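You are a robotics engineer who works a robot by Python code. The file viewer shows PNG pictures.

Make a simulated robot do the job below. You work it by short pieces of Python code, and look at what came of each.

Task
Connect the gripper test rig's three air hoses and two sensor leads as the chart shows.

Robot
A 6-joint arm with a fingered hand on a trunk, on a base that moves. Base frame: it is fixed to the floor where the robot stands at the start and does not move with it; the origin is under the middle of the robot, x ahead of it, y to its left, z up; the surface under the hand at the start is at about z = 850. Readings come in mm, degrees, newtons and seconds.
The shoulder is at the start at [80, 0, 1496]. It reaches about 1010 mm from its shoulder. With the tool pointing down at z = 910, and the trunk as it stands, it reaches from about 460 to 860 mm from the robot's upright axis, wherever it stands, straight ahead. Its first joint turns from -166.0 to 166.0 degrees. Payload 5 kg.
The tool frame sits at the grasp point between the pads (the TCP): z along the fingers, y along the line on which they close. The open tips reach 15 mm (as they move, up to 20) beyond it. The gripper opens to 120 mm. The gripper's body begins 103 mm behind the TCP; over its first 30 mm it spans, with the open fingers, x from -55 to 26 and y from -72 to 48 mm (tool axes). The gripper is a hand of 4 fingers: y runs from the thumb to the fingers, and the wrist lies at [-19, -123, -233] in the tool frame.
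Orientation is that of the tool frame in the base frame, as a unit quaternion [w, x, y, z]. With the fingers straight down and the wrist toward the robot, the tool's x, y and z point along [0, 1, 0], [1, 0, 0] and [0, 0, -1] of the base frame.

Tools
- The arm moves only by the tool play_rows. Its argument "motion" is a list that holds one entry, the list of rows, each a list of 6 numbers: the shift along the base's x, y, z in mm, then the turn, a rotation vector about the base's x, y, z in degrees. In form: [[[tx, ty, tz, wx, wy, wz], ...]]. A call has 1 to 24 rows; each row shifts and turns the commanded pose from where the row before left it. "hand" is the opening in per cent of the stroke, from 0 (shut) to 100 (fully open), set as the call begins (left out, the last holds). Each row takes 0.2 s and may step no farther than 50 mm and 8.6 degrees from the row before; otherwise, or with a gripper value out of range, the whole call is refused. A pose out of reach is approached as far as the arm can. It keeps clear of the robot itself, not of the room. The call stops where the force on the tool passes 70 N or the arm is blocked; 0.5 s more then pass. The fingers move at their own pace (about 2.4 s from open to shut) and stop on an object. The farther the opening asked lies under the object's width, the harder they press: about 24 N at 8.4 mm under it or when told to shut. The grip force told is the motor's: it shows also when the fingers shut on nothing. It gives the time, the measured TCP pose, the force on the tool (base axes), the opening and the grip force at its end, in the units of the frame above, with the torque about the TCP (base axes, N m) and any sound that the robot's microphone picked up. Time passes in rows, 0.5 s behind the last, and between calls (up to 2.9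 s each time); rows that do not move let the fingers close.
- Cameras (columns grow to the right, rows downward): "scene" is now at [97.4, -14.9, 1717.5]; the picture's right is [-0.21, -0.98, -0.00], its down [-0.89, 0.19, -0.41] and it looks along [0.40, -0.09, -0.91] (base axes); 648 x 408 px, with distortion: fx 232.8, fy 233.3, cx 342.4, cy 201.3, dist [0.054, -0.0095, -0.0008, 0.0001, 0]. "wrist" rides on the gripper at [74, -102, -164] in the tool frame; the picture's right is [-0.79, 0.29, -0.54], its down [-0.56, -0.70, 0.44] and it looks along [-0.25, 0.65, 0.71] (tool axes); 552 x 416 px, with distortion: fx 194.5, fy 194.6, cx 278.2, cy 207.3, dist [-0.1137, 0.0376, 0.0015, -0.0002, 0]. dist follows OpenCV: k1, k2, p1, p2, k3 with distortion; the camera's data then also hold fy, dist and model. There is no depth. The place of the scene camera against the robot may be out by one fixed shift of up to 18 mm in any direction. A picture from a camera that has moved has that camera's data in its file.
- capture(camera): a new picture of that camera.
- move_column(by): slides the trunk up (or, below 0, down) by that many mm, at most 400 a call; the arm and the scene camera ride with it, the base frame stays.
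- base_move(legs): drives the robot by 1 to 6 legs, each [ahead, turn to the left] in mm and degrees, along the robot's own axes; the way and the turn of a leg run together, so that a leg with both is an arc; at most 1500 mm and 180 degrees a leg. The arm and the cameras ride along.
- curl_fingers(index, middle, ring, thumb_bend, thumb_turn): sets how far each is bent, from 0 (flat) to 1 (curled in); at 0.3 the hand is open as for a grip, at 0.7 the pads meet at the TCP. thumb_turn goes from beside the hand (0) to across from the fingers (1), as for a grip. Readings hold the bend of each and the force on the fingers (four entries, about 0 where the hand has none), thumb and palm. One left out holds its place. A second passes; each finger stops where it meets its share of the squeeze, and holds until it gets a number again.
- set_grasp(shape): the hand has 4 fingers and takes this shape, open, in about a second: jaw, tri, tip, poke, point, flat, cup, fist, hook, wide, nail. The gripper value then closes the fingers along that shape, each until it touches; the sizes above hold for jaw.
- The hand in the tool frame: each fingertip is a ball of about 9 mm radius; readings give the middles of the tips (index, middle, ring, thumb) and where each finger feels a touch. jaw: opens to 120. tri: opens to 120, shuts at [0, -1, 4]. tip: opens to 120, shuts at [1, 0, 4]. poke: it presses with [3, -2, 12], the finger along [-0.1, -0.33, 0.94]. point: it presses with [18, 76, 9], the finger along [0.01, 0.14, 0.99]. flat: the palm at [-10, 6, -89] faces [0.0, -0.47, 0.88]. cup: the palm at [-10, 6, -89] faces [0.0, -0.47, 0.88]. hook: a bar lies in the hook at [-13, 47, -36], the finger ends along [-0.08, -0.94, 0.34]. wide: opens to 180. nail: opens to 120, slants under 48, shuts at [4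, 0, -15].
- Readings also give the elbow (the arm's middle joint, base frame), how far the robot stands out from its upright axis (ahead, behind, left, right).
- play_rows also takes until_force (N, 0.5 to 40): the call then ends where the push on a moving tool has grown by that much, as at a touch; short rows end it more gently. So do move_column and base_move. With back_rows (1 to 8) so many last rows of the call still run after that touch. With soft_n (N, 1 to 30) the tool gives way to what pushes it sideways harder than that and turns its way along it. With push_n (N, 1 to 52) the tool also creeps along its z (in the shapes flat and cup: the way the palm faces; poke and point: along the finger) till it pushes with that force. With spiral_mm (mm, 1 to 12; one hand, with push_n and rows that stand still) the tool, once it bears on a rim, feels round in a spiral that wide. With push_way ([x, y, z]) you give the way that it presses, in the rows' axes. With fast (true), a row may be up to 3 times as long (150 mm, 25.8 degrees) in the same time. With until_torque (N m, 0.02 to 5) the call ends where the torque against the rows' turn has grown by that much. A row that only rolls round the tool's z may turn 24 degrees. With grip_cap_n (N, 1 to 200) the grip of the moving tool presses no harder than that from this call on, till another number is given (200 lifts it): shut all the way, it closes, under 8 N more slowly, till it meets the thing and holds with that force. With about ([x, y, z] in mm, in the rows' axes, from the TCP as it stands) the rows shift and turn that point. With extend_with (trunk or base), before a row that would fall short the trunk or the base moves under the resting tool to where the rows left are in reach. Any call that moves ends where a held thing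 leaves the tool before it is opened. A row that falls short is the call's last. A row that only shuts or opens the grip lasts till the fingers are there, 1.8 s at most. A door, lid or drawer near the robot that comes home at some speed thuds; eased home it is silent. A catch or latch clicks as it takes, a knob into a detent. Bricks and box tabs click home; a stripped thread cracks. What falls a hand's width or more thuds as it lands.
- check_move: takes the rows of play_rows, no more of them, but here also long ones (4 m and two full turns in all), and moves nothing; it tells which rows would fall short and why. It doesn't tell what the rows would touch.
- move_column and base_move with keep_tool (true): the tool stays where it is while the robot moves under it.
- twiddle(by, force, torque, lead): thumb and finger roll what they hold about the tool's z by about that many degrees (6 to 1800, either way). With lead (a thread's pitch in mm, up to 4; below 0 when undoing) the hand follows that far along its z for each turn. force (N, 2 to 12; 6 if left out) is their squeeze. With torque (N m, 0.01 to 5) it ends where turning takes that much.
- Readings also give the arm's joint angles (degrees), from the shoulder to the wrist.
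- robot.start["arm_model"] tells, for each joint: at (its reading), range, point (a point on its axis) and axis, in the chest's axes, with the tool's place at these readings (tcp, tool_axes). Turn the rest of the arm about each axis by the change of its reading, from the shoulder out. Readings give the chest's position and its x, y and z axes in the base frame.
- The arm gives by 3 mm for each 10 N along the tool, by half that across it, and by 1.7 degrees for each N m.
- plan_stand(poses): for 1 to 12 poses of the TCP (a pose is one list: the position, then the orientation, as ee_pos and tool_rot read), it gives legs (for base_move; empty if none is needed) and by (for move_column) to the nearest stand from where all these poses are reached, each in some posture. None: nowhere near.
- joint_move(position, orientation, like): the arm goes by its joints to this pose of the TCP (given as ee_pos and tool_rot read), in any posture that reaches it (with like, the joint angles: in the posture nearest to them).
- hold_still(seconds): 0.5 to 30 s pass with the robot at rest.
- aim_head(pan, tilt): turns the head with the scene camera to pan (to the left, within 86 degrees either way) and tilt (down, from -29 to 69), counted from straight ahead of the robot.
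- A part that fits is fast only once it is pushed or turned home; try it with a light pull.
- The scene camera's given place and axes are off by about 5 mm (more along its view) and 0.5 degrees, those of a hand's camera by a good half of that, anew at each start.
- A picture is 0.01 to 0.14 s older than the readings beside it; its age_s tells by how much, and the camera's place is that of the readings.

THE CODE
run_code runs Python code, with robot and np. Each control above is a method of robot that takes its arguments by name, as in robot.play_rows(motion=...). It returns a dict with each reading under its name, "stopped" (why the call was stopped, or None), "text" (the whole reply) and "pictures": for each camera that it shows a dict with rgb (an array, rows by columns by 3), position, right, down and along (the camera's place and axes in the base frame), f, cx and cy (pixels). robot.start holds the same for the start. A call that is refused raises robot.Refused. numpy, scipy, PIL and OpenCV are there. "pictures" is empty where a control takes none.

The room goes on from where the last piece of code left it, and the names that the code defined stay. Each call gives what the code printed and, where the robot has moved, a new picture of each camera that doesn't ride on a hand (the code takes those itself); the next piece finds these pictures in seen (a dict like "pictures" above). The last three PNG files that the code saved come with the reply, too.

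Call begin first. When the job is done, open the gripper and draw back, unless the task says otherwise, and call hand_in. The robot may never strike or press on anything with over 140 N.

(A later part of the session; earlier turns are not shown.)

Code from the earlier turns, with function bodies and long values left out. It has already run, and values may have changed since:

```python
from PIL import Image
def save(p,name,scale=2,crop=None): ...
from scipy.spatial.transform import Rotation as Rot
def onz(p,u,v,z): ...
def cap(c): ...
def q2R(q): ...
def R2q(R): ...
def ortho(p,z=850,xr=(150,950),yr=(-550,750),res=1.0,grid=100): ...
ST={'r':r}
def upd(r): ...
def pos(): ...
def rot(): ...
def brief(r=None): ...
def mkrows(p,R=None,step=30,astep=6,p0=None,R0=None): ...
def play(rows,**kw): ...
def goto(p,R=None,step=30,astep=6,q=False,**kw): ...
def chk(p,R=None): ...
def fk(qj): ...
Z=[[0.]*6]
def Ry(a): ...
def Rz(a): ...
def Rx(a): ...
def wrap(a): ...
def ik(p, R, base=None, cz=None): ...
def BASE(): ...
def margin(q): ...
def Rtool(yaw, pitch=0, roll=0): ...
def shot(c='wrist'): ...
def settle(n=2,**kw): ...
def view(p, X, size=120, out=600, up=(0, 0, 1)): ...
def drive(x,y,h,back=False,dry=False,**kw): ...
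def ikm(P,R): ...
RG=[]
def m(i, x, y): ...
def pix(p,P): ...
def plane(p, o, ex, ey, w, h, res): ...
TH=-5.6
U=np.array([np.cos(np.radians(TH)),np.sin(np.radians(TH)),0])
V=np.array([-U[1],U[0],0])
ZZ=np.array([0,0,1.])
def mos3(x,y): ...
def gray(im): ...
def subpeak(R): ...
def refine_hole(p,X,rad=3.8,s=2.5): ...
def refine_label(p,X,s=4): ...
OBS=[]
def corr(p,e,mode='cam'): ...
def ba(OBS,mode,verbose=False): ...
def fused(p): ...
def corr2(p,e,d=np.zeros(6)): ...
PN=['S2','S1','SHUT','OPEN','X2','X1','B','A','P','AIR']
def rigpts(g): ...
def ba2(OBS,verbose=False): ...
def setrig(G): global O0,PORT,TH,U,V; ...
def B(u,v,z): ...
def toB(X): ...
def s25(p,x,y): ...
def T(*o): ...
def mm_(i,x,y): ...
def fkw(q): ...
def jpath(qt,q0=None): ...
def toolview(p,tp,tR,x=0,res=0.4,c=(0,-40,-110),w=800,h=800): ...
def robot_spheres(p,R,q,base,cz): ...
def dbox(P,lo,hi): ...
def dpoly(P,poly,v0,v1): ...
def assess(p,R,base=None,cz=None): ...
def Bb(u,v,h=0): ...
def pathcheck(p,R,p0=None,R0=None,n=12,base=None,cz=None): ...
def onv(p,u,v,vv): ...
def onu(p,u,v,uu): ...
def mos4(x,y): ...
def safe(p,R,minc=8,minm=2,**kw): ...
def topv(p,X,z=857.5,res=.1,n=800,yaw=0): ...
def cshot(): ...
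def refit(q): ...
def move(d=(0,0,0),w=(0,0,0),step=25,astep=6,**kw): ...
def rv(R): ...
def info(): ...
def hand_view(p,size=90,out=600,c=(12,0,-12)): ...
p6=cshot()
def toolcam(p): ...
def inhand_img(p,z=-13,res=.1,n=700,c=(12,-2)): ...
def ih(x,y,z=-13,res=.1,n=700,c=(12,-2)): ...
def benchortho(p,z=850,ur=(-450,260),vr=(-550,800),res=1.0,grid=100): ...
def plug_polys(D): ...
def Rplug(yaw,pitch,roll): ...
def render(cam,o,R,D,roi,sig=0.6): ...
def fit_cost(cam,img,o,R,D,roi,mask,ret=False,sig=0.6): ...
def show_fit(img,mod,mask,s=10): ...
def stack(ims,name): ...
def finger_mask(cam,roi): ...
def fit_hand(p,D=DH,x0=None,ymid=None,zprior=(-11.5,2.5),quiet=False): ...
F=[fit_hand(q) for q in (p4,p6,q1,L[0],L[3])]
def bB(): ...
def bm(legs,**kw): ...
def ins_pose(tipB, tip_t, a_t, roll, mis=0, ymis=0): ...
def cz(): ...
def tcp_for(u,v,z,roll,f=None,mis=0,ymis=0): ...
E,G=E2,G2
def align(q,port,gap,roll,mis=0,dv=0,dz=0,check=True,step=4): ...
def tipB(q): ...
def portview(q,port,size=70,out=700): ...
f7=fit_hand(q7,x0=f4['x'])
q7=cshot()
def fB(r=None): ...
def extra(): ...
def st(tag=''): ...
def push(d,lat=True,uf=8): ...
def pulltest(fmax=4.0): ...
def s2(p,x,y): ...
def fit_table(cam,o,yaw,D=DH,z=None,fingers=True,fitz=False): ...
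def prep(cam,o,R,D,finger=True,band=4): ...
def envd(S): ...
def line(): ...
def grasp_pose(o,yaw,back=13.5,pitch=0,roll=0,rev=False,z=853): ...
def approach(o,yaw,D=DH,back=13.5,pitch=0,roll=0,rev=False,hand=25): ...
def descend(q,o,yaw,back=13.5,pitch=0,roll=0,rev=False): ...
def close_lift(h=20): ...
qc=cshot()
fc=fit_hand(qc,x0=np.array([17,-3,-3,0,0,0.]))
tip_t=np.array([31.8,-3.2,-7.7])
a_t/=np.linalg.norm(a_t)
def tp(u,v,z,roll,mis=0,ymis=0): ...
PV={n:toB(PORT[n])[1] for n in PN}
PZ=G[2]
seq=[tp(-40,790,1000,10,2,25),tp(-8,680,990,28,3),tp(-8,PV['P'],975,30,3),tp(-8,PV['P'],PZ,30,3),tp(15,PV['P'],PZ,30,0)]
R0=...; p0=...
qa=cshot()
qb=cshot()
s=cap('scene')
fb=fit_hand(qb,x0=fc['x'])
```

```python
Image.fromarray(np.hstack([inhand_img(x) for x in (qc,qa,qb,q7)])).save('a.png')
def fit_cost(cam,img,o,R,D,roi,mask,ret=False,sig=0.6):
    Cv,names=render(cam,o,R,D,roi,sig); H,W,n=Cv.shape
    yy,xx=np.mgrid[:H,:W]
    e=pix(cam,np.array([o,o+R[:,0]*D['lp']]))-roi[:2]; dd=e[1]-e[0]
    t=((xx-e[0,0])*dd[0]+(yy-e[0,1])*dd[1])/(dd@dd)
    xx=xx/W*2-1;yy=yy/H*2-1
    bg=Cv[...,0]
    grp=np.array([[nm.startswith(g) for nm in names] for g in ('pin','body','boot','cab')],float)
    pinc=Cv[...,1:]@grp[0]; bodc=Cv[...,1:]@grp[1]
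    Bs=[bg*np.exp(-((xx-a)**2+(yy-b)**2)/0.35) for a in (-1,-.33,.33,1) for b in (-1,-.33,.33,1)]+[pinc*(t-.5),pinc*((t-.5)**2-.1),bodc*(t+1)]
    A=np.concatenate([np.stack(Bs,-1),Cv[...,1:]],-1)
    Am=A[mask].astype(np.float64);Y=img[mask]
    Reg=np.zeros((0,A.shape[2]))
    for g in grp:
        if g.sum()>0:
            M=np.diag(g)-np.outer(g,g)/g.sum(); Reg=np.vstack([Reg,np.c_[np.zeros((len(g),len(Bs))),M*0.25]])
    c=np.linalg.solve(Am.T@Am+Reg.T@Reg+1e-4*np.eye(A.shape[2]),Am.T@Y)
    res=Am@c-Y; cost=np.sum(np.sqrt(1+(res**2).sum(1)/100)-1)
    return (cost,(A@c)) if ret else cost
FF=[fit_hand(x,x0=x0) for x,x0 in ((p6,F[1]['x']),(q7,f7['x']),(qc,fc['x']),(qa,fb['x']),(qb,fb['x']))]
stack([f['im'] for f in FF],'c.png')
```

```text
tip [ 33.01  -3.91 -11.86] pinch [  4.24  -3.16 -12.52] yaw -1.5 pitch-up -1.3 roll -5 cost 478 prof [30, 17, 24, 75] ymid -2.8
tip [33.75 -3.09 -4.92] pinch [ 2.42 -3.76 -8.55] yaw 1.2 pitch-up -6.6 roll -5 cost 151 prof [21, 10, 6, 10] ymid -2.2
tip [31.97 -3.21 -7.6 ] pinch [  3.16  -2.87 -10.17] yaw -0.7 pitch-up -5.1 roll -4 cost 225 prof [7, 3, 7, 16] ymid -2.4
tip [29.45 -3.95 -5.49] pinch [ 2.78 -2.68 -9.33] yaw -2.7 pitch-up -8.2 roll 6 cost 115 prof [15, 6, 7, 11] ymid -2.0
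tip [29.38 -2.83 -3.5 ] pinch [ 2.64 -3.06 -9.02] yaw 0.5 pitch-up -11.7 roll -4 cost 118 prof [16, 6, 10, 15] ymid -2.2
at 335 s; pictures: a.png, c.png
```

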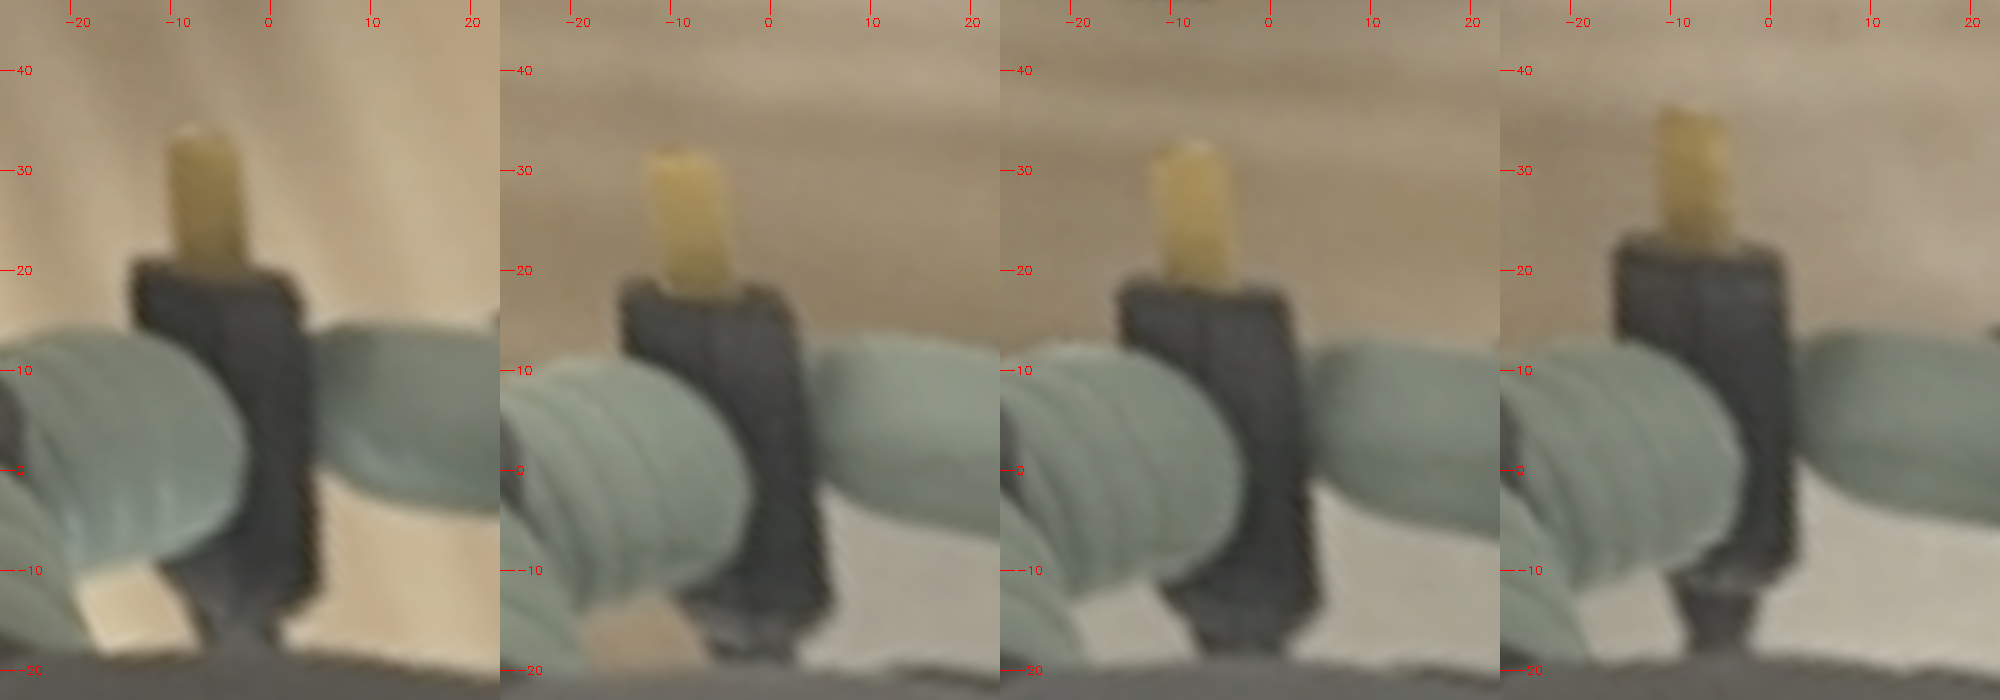

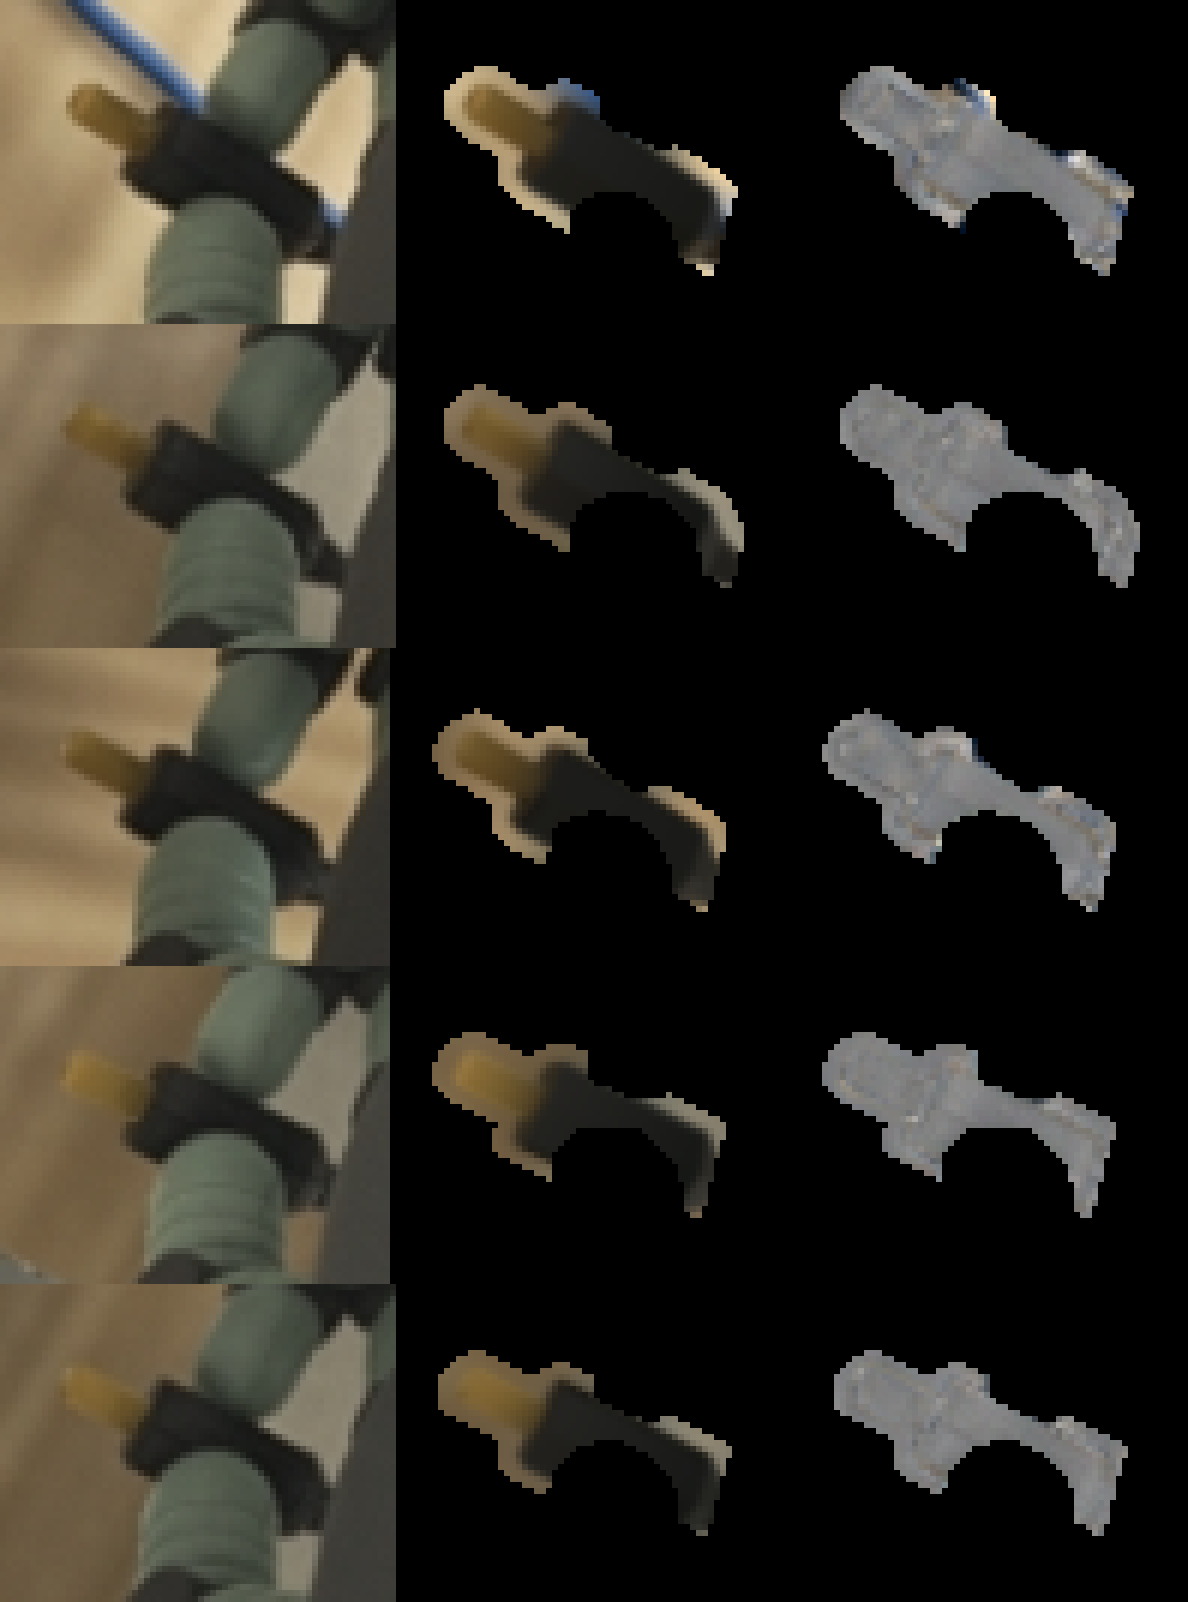

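```python
def setplug(*fs):
    global tip_t,a_t
    tip_t=np.mean([f['tip'] for f in fs],0); a_t=np.mean([f['a'] for f in fs],0); a_t/=np.linalg.norm(a_t); print('tip_t',tip_t,'a',a_t)
setplug(FF[3],FF[4])
for mis in (3,5,7): print(mis,assess(*tp(-6,PV['P'],PZ,30,mis))[2],assess(*tp(14,PV['P'],PZ,30,mis-3))[2]['chart'])
align(qb,'P',6,30,mis=6,step=4); st()
qe=cshot(); print(tipB(qe)); im,_=portview(qe,'P'); Image.fromarray(np.hstack([im,inhand_img(qe)])).save('a.png')
fe=fit_hand(qe,x0=FF[4]['x'])
```

```text
tip_t [29.42 -3.39 -4.49] a [ 0.98 -0.02  0.17]
3 {'chart': (9.0, 21), 'gusset': (89.0, 15), 'rig': (30.0, 1), 'wall': (182.0, 23), 'table': (47.0, 7), 'neigh': (452.0, 1)} (9.0, 26)
5 {'chart': (15.0, 26), 'gusset': (90.0, 15), 'rig': (28.0, 2), 'wall': (175.0, 23), 'table': (48.0, 7), 'neigh': (453.0, 1)} (14.0, 26)
7 {'chart': (19.0, 26), 'gusset': (91.0, 15), 'rig': (27.0, 2), 'wall': (168.0, 23), 'table': (49.0, 7), 'neigh': (454.0, 1)} (20.0, 26)
(22, 3, [9, 40, 0, 42, -7, -80, 88], {'chart': (16.0, 26), 'rig': (27.0, 2), 'table': (48.0, 7)})
 tip [ -8.71 507.81 909.76] F [-0.04  0.39 -0.26] w 7.7 ff 22.3 22.4 tch [[1.9, 5.3, -8.4], [1.1, -9.6, -11.1]] []
[ -7.91 507.88 910.18]
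tip [28.22 -1.62 -0.35] pinch [ 2.62 -3.08 -8.97] yaw 3.3 pitch-up -18.6 roll -7 cost 191 prof [2, 1, 5, 16] ymid -2.2
at 340 s; pictures: scene, a.png
```

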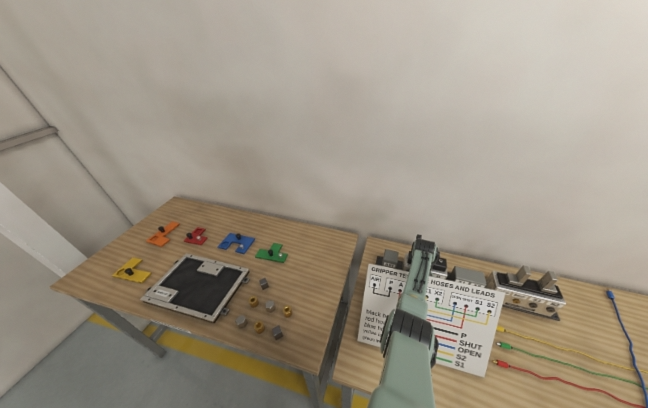

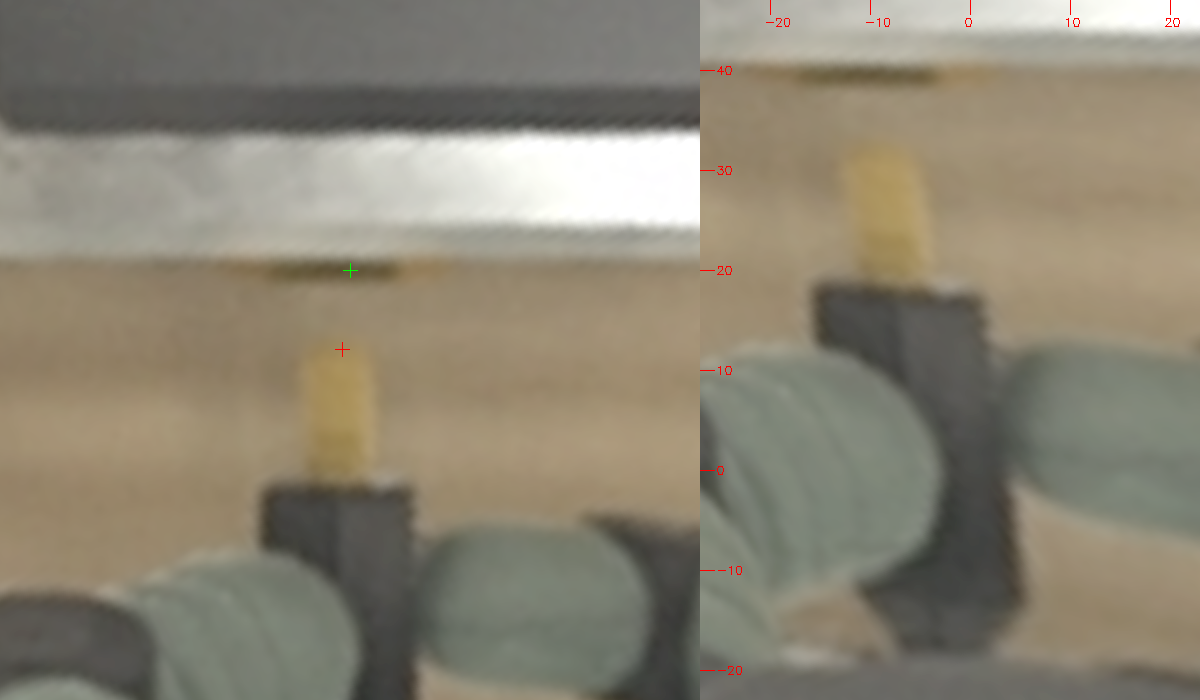

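```python
move(0.5*V+0.8*ZZ+U*4); st()
move(U*9,step=0.7,until_force=3); st(); settle(4); st('rest')
qf=cshot(); print(tipB(qf)); im,_=portview(qf,'P'); Image.fromarray(np.hstack([im,inhand_img(qf)])).save('a.png')
```

```text
tip [ -4.14 507.65 910.31] F [-0.95  0.39  0.7 ] w 7.7 ff 22.2 22.3 tch [[0.7, 5.2, -10.2], [1.1, -9.7, -12.4]] []
 tip [ -0.2  507.16 910.58] F [-0.95  0.39  0.5 ] w 7.7 ff 22.5 22.5 tch [[1.5, 5.0, -8.8], [2.8, -10.0, -12.0]] ["stopped in row 11: the force on the tool changed by as much as was asked; the commanded pose now lies on the row's line, as far along as the tool got"]
rest tip [ -1.07 507.77 910.72] F [-0.86 -0.06  0.6 ] w 7.7 ff 22.5 22.7 tch [[1.1, 5.2, -9.0], [1.9, -10.4, -11.5]] []
[  0.93 507.03 910.42]
at 344 s; pictures: scene, a.png
```

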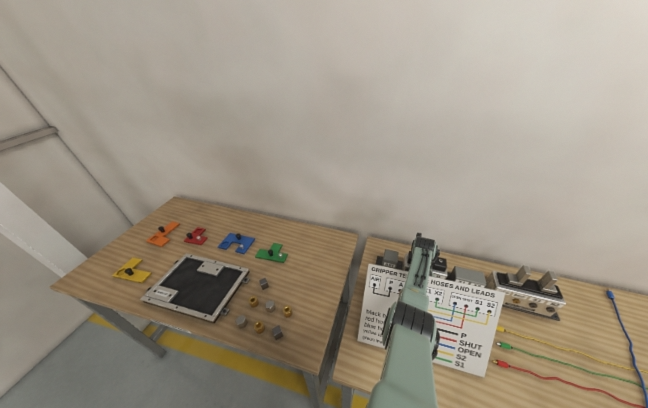

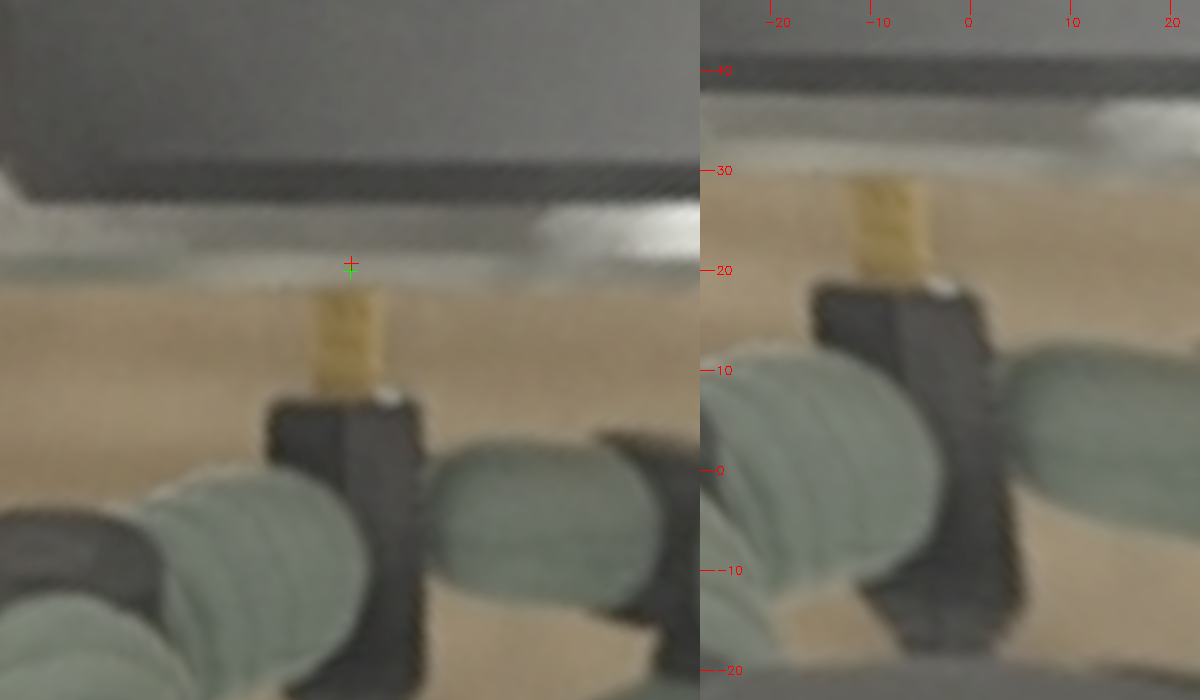

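```python
for i in range(3):
    push(1.5,uf=5)
    if fB()[0]<-5: break
qg=cshot(); print(tipB(qg)); im,_=portview(qg,'P'); Image.fromarray(np.hstack([im,inhand_img(qg)])).save('a.png')
```

```text
push 1.5 tip [  3.18 507.73 912.44] F [-2.38  0.45  1.39] w 7.8 ff 23.3 23.9 tch [[1.0, 4.9, -8.8], [1.7, -10.0, -12.3]] []
push 1.5 tip [  3.57 507.83 912.36] F [-4.27 -0.26  0.85] w 7.8 ff 23.6 23.5 tch [[0.7, 4.8, -9.2], [1.6, -10.5, -12.0]] []
push 1.5 tip [  3.79 508.56 911.76] F [-7.23  0.45  1.5 ] w 7.8 ff 23.4 24.0 tch [[1.6, 5.3, -9.0], [4.0, -9.7, -11.4]] []
[  3.74 507.26 911.81]
at 349 s; pictures: scene, a.png
```

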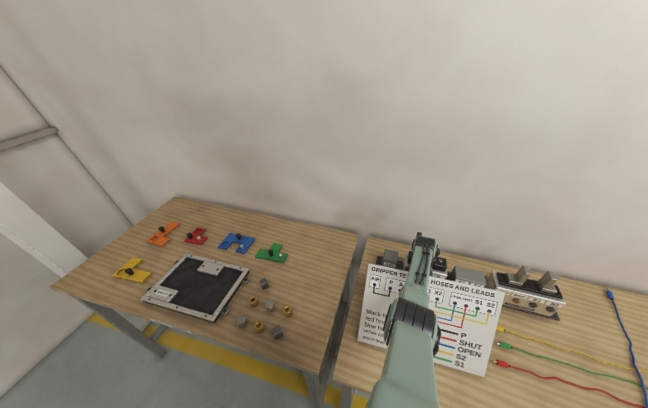

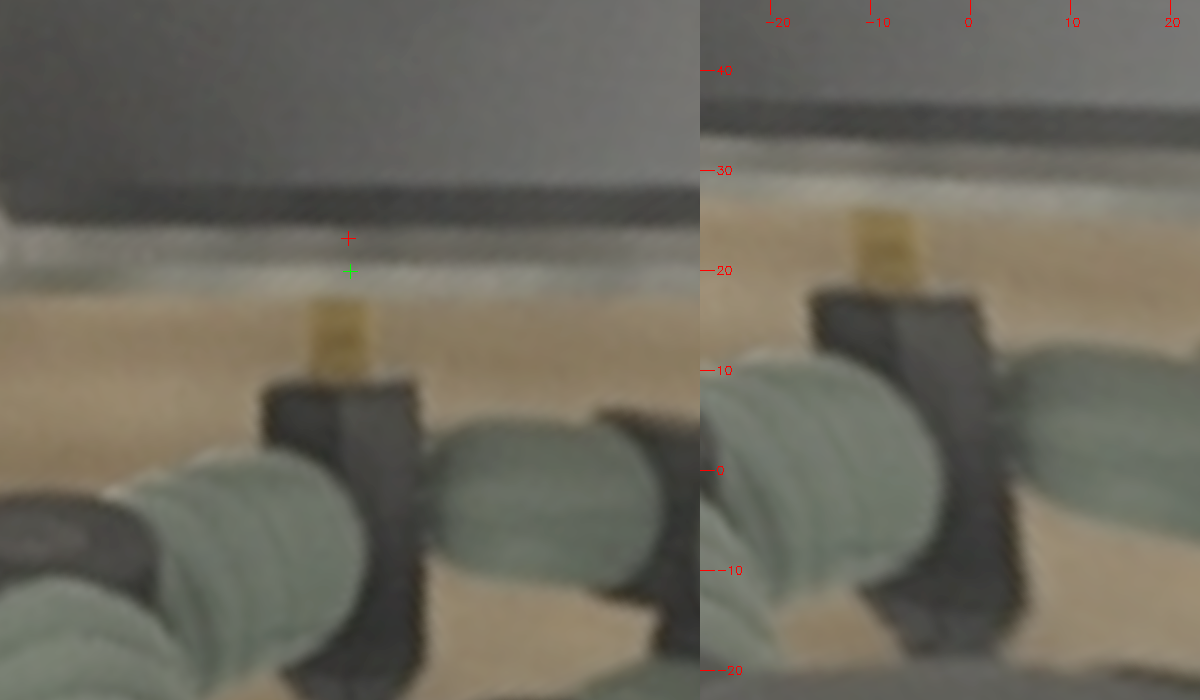

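```python
def pivot(w,d=np.zeros(3),n=3,uf=8,tag='pivot'):
    t=rot()@tip_t; dp=t-Rot.from_rotvec(np.radians(w)).apply(t)+d
    a=assess(pos()+dp,Rot.from_rotvec(np.radians(w)).as_matrix()@rot())
    if a is None or a[2]['chart'][0]<3: raise RuntimeError(str(a))
    play([list(map(float,np.r_[dp/n,np.array(w)/n]))]*n+Z*4,until_force=uf); st(tag+' chart %d'%a[2]['chart'][0])
pivot(-2*V,-0.7*U)
pivot(-2*V)
qg=cshot(); print(tipB(qg)); im,_=portview(qg,'P'); Image.fromarray(np.hstack([im,inhand_img(qg)])).save('a.png')
```

```text
pivot chart 17 tip [  3.55 507.39 909.45] F [-4.07 -1.4  -1.42] w 7.6 ff 22.0 17.8 tch [[9.1, 5.8, -8.2], [5.0, -9.2, -9.4]] []
pivot chart 11 tip [  5.22 508.32 911.58] F [-2.5   0.38  1.85] w 7.5 ff 23.5 24.8 tch [[1.0, 4.4, -8.9], [1.2, -9.0, -10.5]] []
[  5.7  507.75 911.31]
at 352 s; pictures: scene, a.png
```

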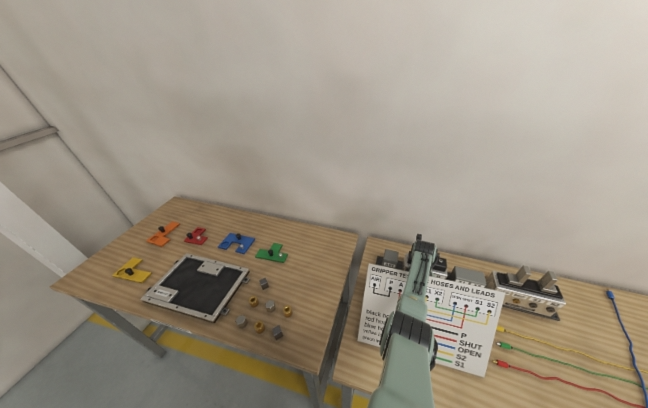

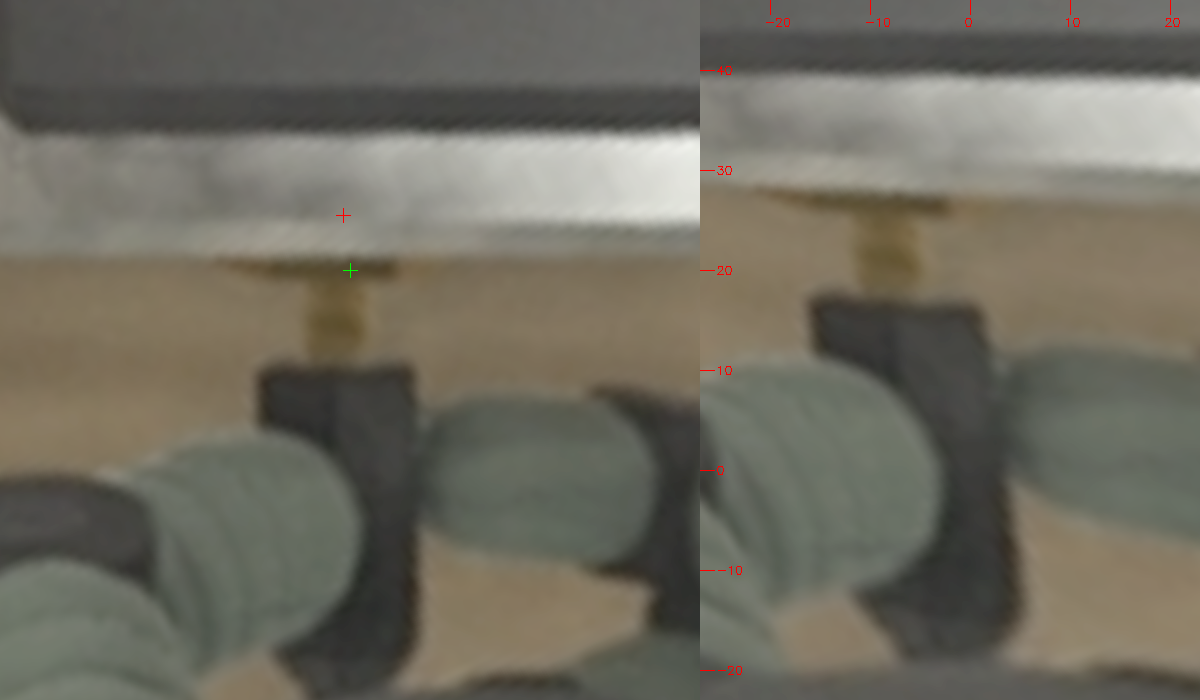

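```python
for i in range(3):
    pivot(-1.0*V,2*U)
    if fB()[0]<-9: break
qg=cshot(); print(tipB(qg)); im,_=portview(qg,'P'); Image.fromarray(np.hstack([im,inhand_img(qg)])).save('a.png')
```

```text
pivot chart 11 tip [  5.52 508.04 911.77] F [-5.06  1.4   1.19] w 7.5 ff 22.6 24.7 tch [[0.1, 4.6, -8.6], [2.4, -10.0, -11.4]] []
pivot chart 8 tip [  6.42 507.55 909.01] F [-4.51  0.38 -1.54] w 7.4 ff 23.9 20.7 tch [[13.1, 4.6, -8.2], [8.9, -11.3, -7.6]] []
pivot chart 4 tip [  8.19 507.85 909.09] F [-4.84  1.   -1.36] w 7.4 ff 20.6 21.8 tch [[9.5, 5.5, -8.8], [6.4, -10.2, -8.8]] []
[  9.05 507.69 909.17]
at 357 s; pictures: scene, a.png
```

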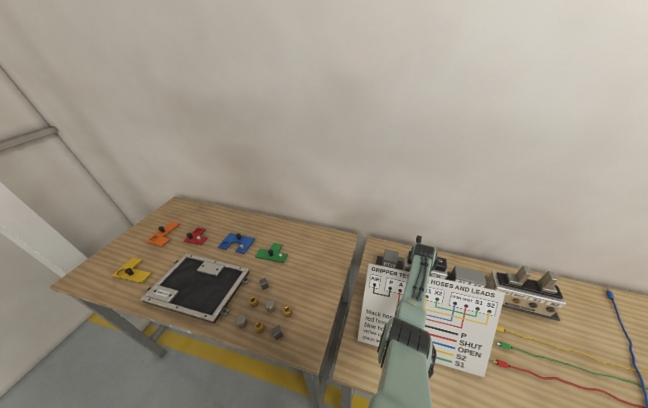

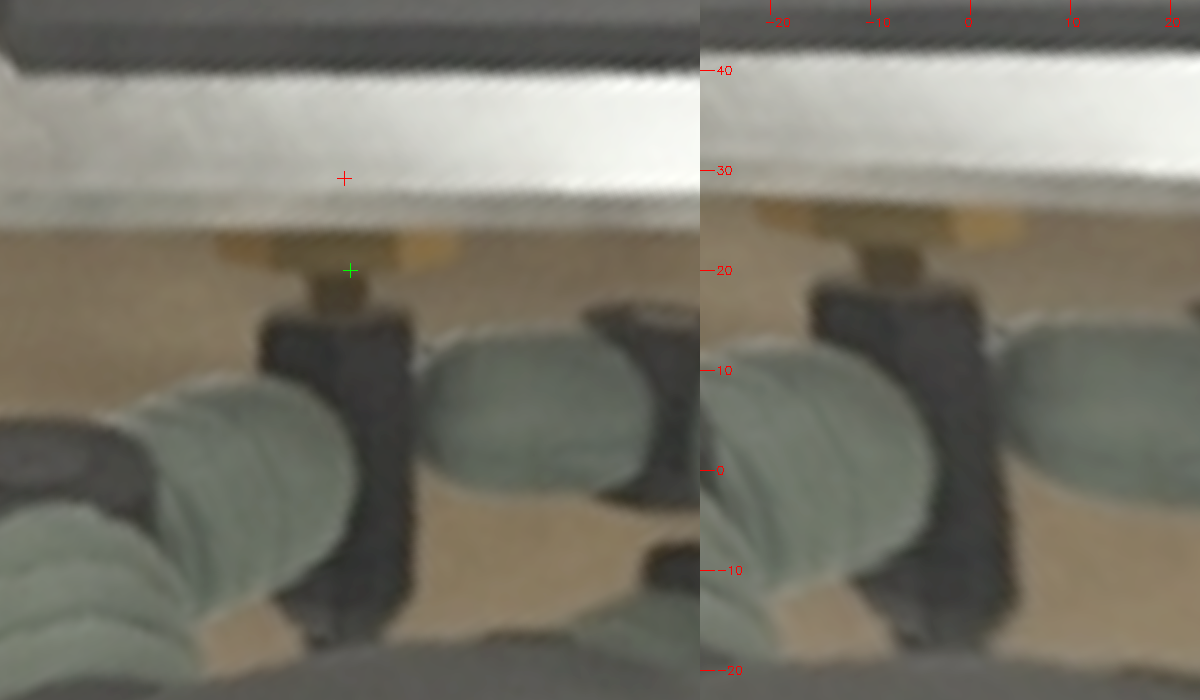

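```python
def pushhome(maxn=8,fmax=19,d=2):
    for i in range(maxn):
        push(d)
        if 'heard' in ST['r']['text']: return True
        if fB()[0]<-fmax or ST['r']['grip_width']<3: return False
    return False
print(pushhome())
qg=cshot(); print(tipB(qg)); im,_=portview(qg,'P'); Image.fromarray(np.hstack([im,inhand_img(qg)])).save('a.png')
```

```text
push 2.0 tip [  9.97 508.   909.37] F [-9.94  0.16 -1.28] w 7.5 ff 20.6 21.4 tch [[8.6, 4.9, -9.5], [7.8, -10.0, -10.6]] []
push 2.0 tip [ 10.37 508.79 910.04] F [-12.21   2.12   0.99] w 8.1 ff 18.5 20.9 tch [[7.9, 4.3, -8.3], [8.2, -11.0, -9.2]] []
push 2.0 tip [ 13.14 510.08 911.26] F [-11.76   2.39   1.18] w 8.2 ff 19.4 23.8 tch [[1.9, 4.9, -9.4], [4.3, -10.2, -9.9]] []
push 2.0 tip [ 13.22 508.24 909.07] F [-12.38   0.55   0.14] w 8.1 ff 27.5 22.3 tch [[12.5, 6.2, -6.9], [9.4, -10.8, -8.6]] ['heard: snap']
True
[ 13.55 508.29 909.62]
at 364 s; pictures: scene, a.png
```

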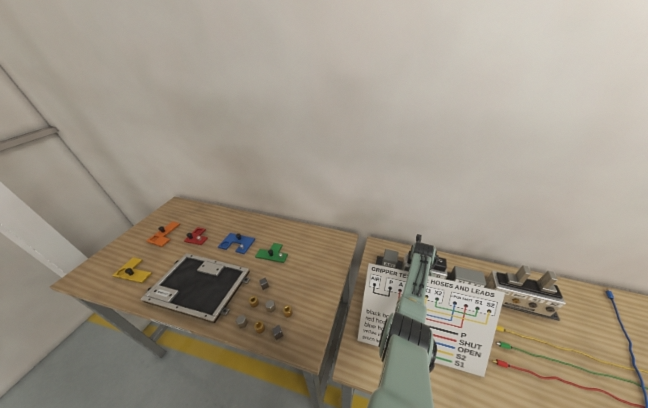

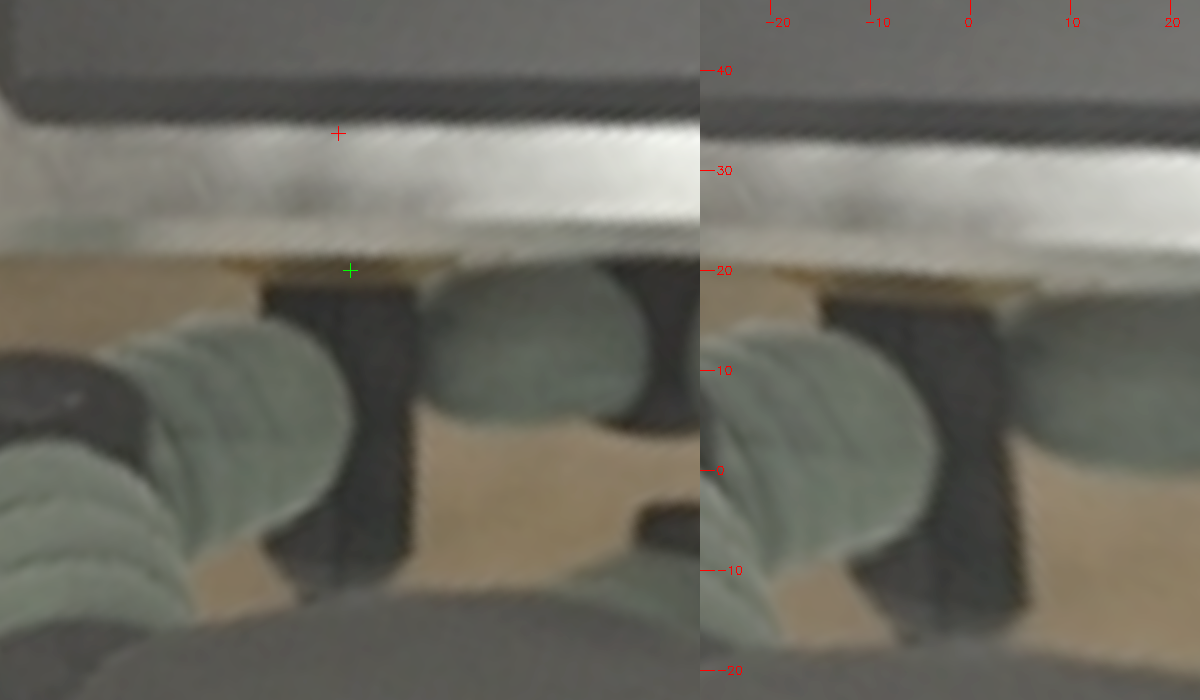

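```python
pivot(2*V,-2.5*U)
pulltest(); qh=cshot(); im1,_=portview(qh,'P')
push(1.5); play(Z*2,hand=22); settle(3); st('open')
def retreat(h=70,roll=30,u=-38):
    P=toB(pos()); Pn=B(P[0]-2,P[1],P[2]+30); c=pathcheck(Pn,rot(),n=3); print(c)
    move(Pn-pos(),step=5,until_force=4); st('up')
    if ST['r']['stopped']: raise RuntimeError('touch')
    print(safe(B(u,P[1],P[2]+h),Rtool(TH,2,roll),step=6,astep=2,minc=0,until_force=4))
retreat()
qi=cshot(); Image.fromarray(np.hstack([im1,portview(qi,'P',200)[0]])).save('a.png')
```

```text
pivot chart 11 tip [ 13.6  508.16 908.34] F [-9.06  0.93 -1.64] w 7.7 ff 24.8 21.3 tch [[12.3, 5.3, -7.4], [10.2, -10.0, -9.2]] []
push -2.0 tip [ 14.54 509.   909.1 ] F [-3.16 -0.32 -1.87] w 7.6 ff 20.3 21.3 tch [[8.3, 6.1, -9.1], [7.1, -10.3, -9.6]] []
push -1.2 tip [ 14.74 509.89 910.12] F [ 1.52 -1.8  -3.03] w 7.6 ff 22.7 20.8 tch [[9.1, 5.9, -9.3], [5.7, -9.9, -9.8]] []
push -1.2 tip [ 14.25 509.87 909.83] F [ 2.38 -0.2  -0.69] w 7.6 ff 21.4 22.2 tch [[9.7, 5.4, -8.9], [7.1, -9.5, -10.1]] []
push -1.2 tip [ 13.56 509.92 908.38] F [ 4.65  1.14 -0.16] w 7.6 ff 20.9 21.6 tch [[8.9, 5.5, -8.5], [8.4, -10.6, -10.1]] []
push 1.5 tip [ 13.62 509.77 908.45] F [0.83 0.23 0.43] w 7.6 ff 21.3 21.5 tch [[7.8, 5.8, -8.3], [9.4, -9.6, -10.1]] []
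open tip [ 13.71 509.62 908.4 ] F [-0.05 -0.04 -0.36] w 26.9 ff 0.1 0.0 tch [] []
(34, 3, [9, 37, 0, 51, -6, -80, 88], {'chart': (10.0, 26), 'rig': (12.0, 1), 'table': (44.0, 7)})
up tip [ 10.24 508.64 940.27] F [-0.52  0.14 -0.4 ] w 26.9 ff 0.1 0.1 tch [] []
(22, 0, [9, 37, 0, 58, -7, -92, 81], {'chart': (19.0, 17), 'rig': (16.0, 7)})
at 380 s; pictures: scene, a.png
```

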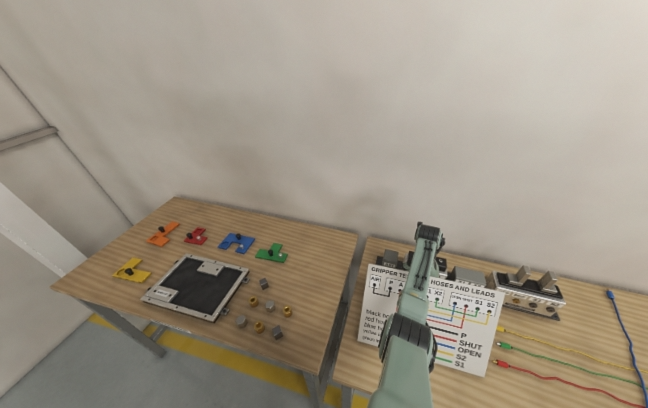

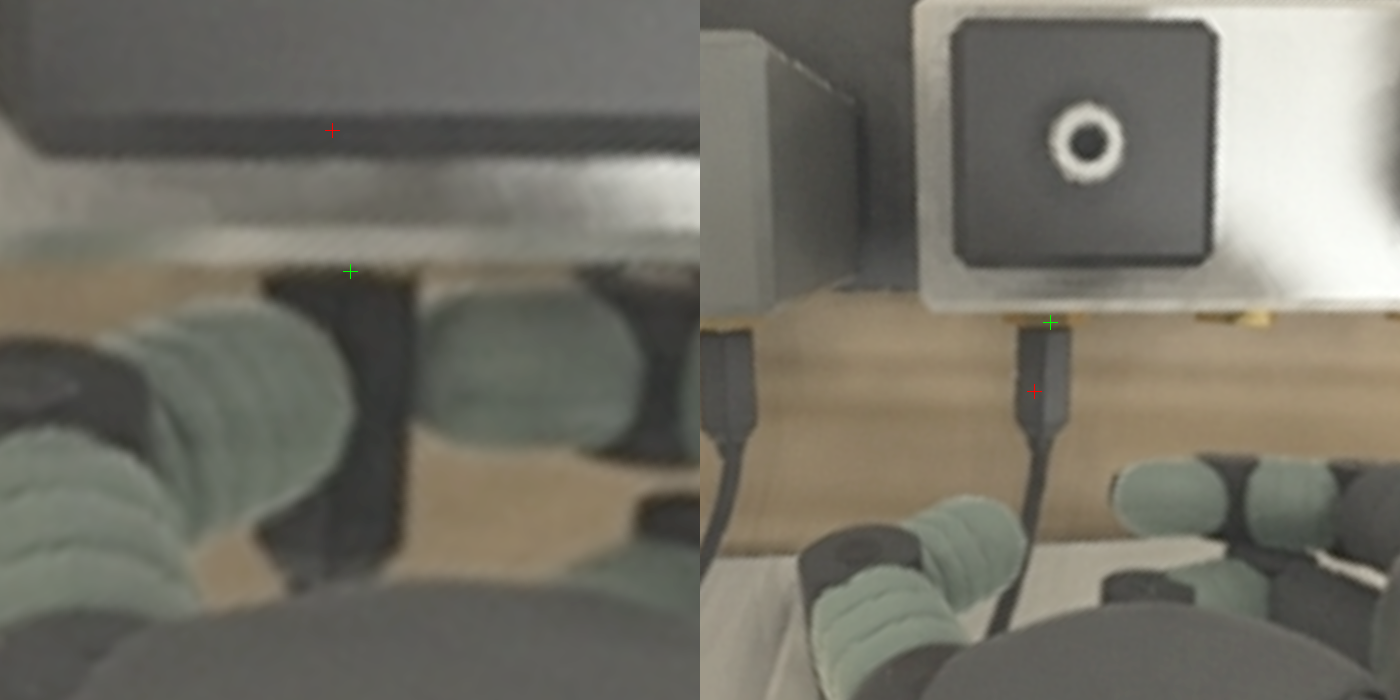

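```python
def addport(q,port,x,y,size=70,center=None,w=1.0):
    v=view(q,PORT[center or port]-U*8,size,700,up=U); X=onz(v,x,y,G[2]); print(port,toB(X)); OBS.append(('h'+port,q['raw'],pix(q,X),w))
addport(qe,'P',334,273); addport(qg,'P',338,272); addport(qi,'P',344,323,200); addport(qi,'A',534,322,200,'P')
E,G=ba2(OBS); setrig(G); PV={n:toB(PORT[n])[1] for n in PN}; PZ=G[2]; print(PV)
seq=[(B(-32,505,1040),Rtool(TH,2,30)),(B(40,470,1090),Rtool(TH+5,15,25)),(B(20,380,1200),Rtool(TH+35,15,10)),(B(-120,300,1240),Rtool(TH+65,0,-15))]
def chain(seq,run=False,**kw):
    p0,R0=pos(),rot()
    for p_,R in seq: print(pathcheck(p_,R,p0,R0)); p0,R0=p_,R
chain(seq)
```

```text
P [ -0.26 508.68 909.83]
P [ -0.17 508.29 909.83]
P [ -0.37 508.71 909.83]
A [ -0.34 454.21 909.83]
rms 0.11893100825454041 
e [ 0.97 -2.98 -0.98  0.01 -0.04 -0.08] sd [0.65 0.64 0.93 0.08 0.08 0.07] 
g [608.7   58.93 911.21  -6.66  54.97 254.98 397.66 597.71   7.89  30.88] sd [0.48 0.37 1.16 0.07 0.09 0.36 0.58 0.87 0.14 0.14]
{'blk': array([ 235.33, -111.58,  858.34]), 'blu': array([233.55, -28.82, 858.08])}
{'S2': np.float64(0.0), 'S1': np.float64(54.973752388230096), 'SHUT': np.float64(109.94750477646019), 'OPEN': np.float64(164.92125716469033), 'X2': np.float64(254.97880778360513), 'X1': np.float64(309.9525601718352), 'B': np.float64(397.6576867536045), 'A': np.float64(452.63143914183456), 'P': np.float64(507.6051915300648), 'AIR': np.float64(597.7118270262465)}
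(12, 0, [10, 40, 0, 66, -7, -102, 79], {'chart': (21.0, 17), 'rig': (32.0, 7)})
(12, 1, [11, 43, 0, 65, -7, -90, 74], {'chart': (31.0, 16), 'rig': (53.0, 7)})
(21, 3, [19, 45, 0, 79, -5, -94, 38], {})
(20, 3, [32, 26, 0, 115, 5, -90, -4], {})
at 380 s; pictures: none, as the robot has not moved
```

```python
safe(*seq[0],step=8,until_force=4); safe(*seq[1],step=12,astep=4)
for x in seq[2:]: safe(*x,step=20,astep=5)
bm([[-45,0]])
b=bB(); bm([[0,-90-b[2]]]); b=bB(); print(b); bm([[b[1]-330,0]]); b=bB(); bm([[0,-b[2]]]); b=bB(); bm([[-765-b[0],0]])
upd(robot.aim_head(pan=-10,tilt=45)); s=cap('scene'); Image.fromarray(benchortho(s,855)).save('a.png')
```

```text
base [-802.5   599.71    0.38] tcp [-163.86  299.58 1241.7 ] w 26.9 stop None [32.1, 26.8, 0.0, 114.8, 5.1, -89.9, -4.6]
base [-803.19  599.53  -89.81] tcp [-1105.69   -40.29  1242.2 ] w 26.9 stop None [32.1, 26.8, 0.0, 114.7, 5.2, -89.9, -4.6]
[-803.19  599.53  -89.81]
base [-803.4   331.59  -89.84] tcp [-1104.41  -307.25  1239.9 ] w 26.9 stop None [32.0, 26.8, 0.0, 114.6, 5.0, -90.0, -4.6]
base [-802.63  336.21    2.13] tcp [-152.9    55.81 1241.1 ] w 26.9 stop None [32.1, 26.8, 0.0, 114.7, 5.1, -89.8, -4.6]
base [-764.75  336.01    2.14] tcp [-116.02   57.2  1241.  ] w 26.9 stop None [32.1, 26.8, 0.0, 114.6, 5.1, -89.9, -4.6]
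at 405 s; pictures: scene, a.png
```

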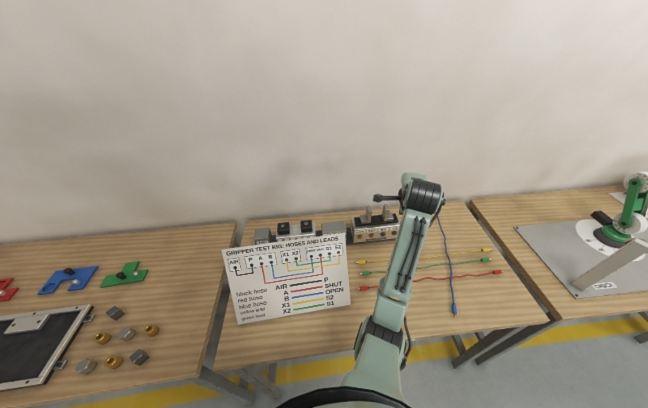

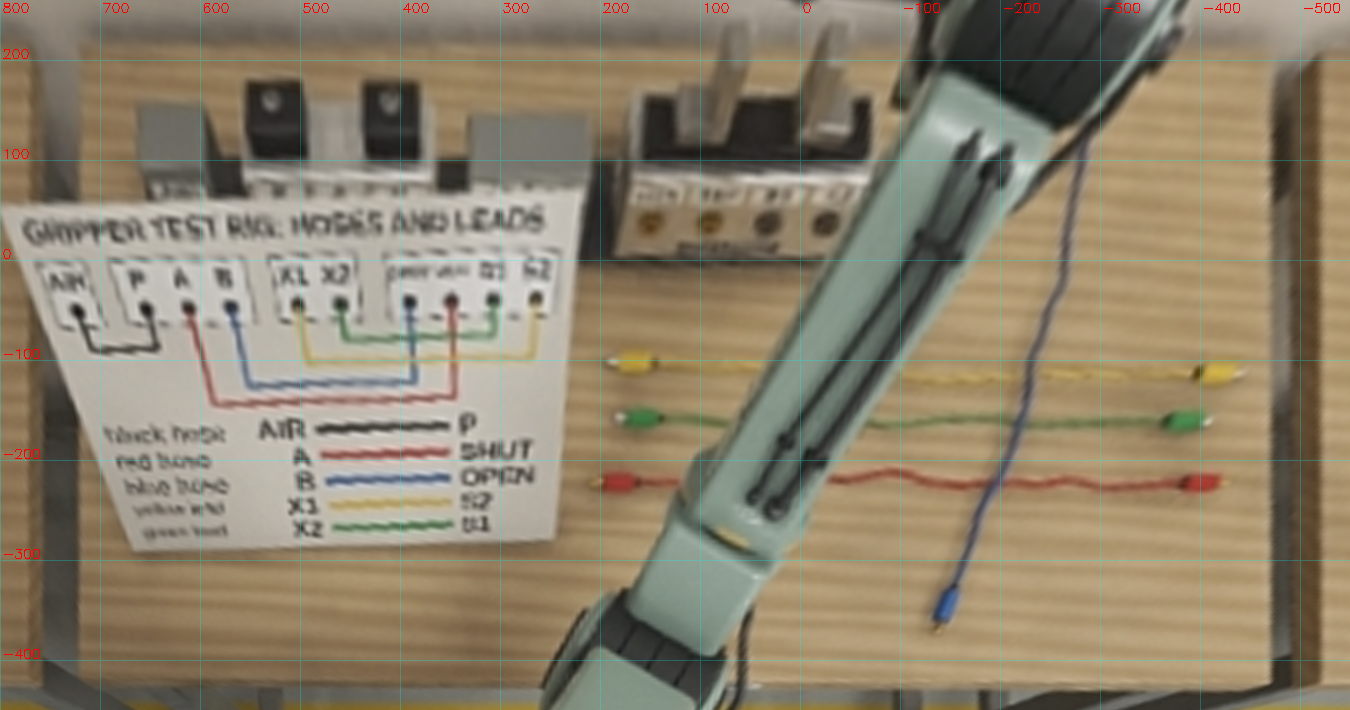

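```python
upd(robot.set_grasp(shape='tip')); play(Z,hand=26)
upd(robot.move_column(by=-40))
seq=[(B(-110,80,1000),Rtool(TH+90,5,0)),(B(-100,110,905),Rtool(TH+90,8,0))]
chain(seq)
for x in seq: safe(*x,step=15)
settle(); qy=cshot()
Image.fromarray(benchortho(qy,858,ur=(-260,-60),vr=(120,230),res=.15,grid=20)).save('a.png')
RGc=[corr2(p,E) for p in RG]
Image.fromarray(np.hstack([view(q,B(-128,180,858),110,600)['rgb'] for q in (RGc[2],RGc[3],qb)])).save('b.png')
```

```text
(25, 3, [36, 26, 0, 84, 23, -81, -30], {})
(34, 1, [34, 24, 0, 71, 26, -67, -33], {'rig': (47.0, 8)})
at 415 s; pictures: scene, a.png, b.png
```

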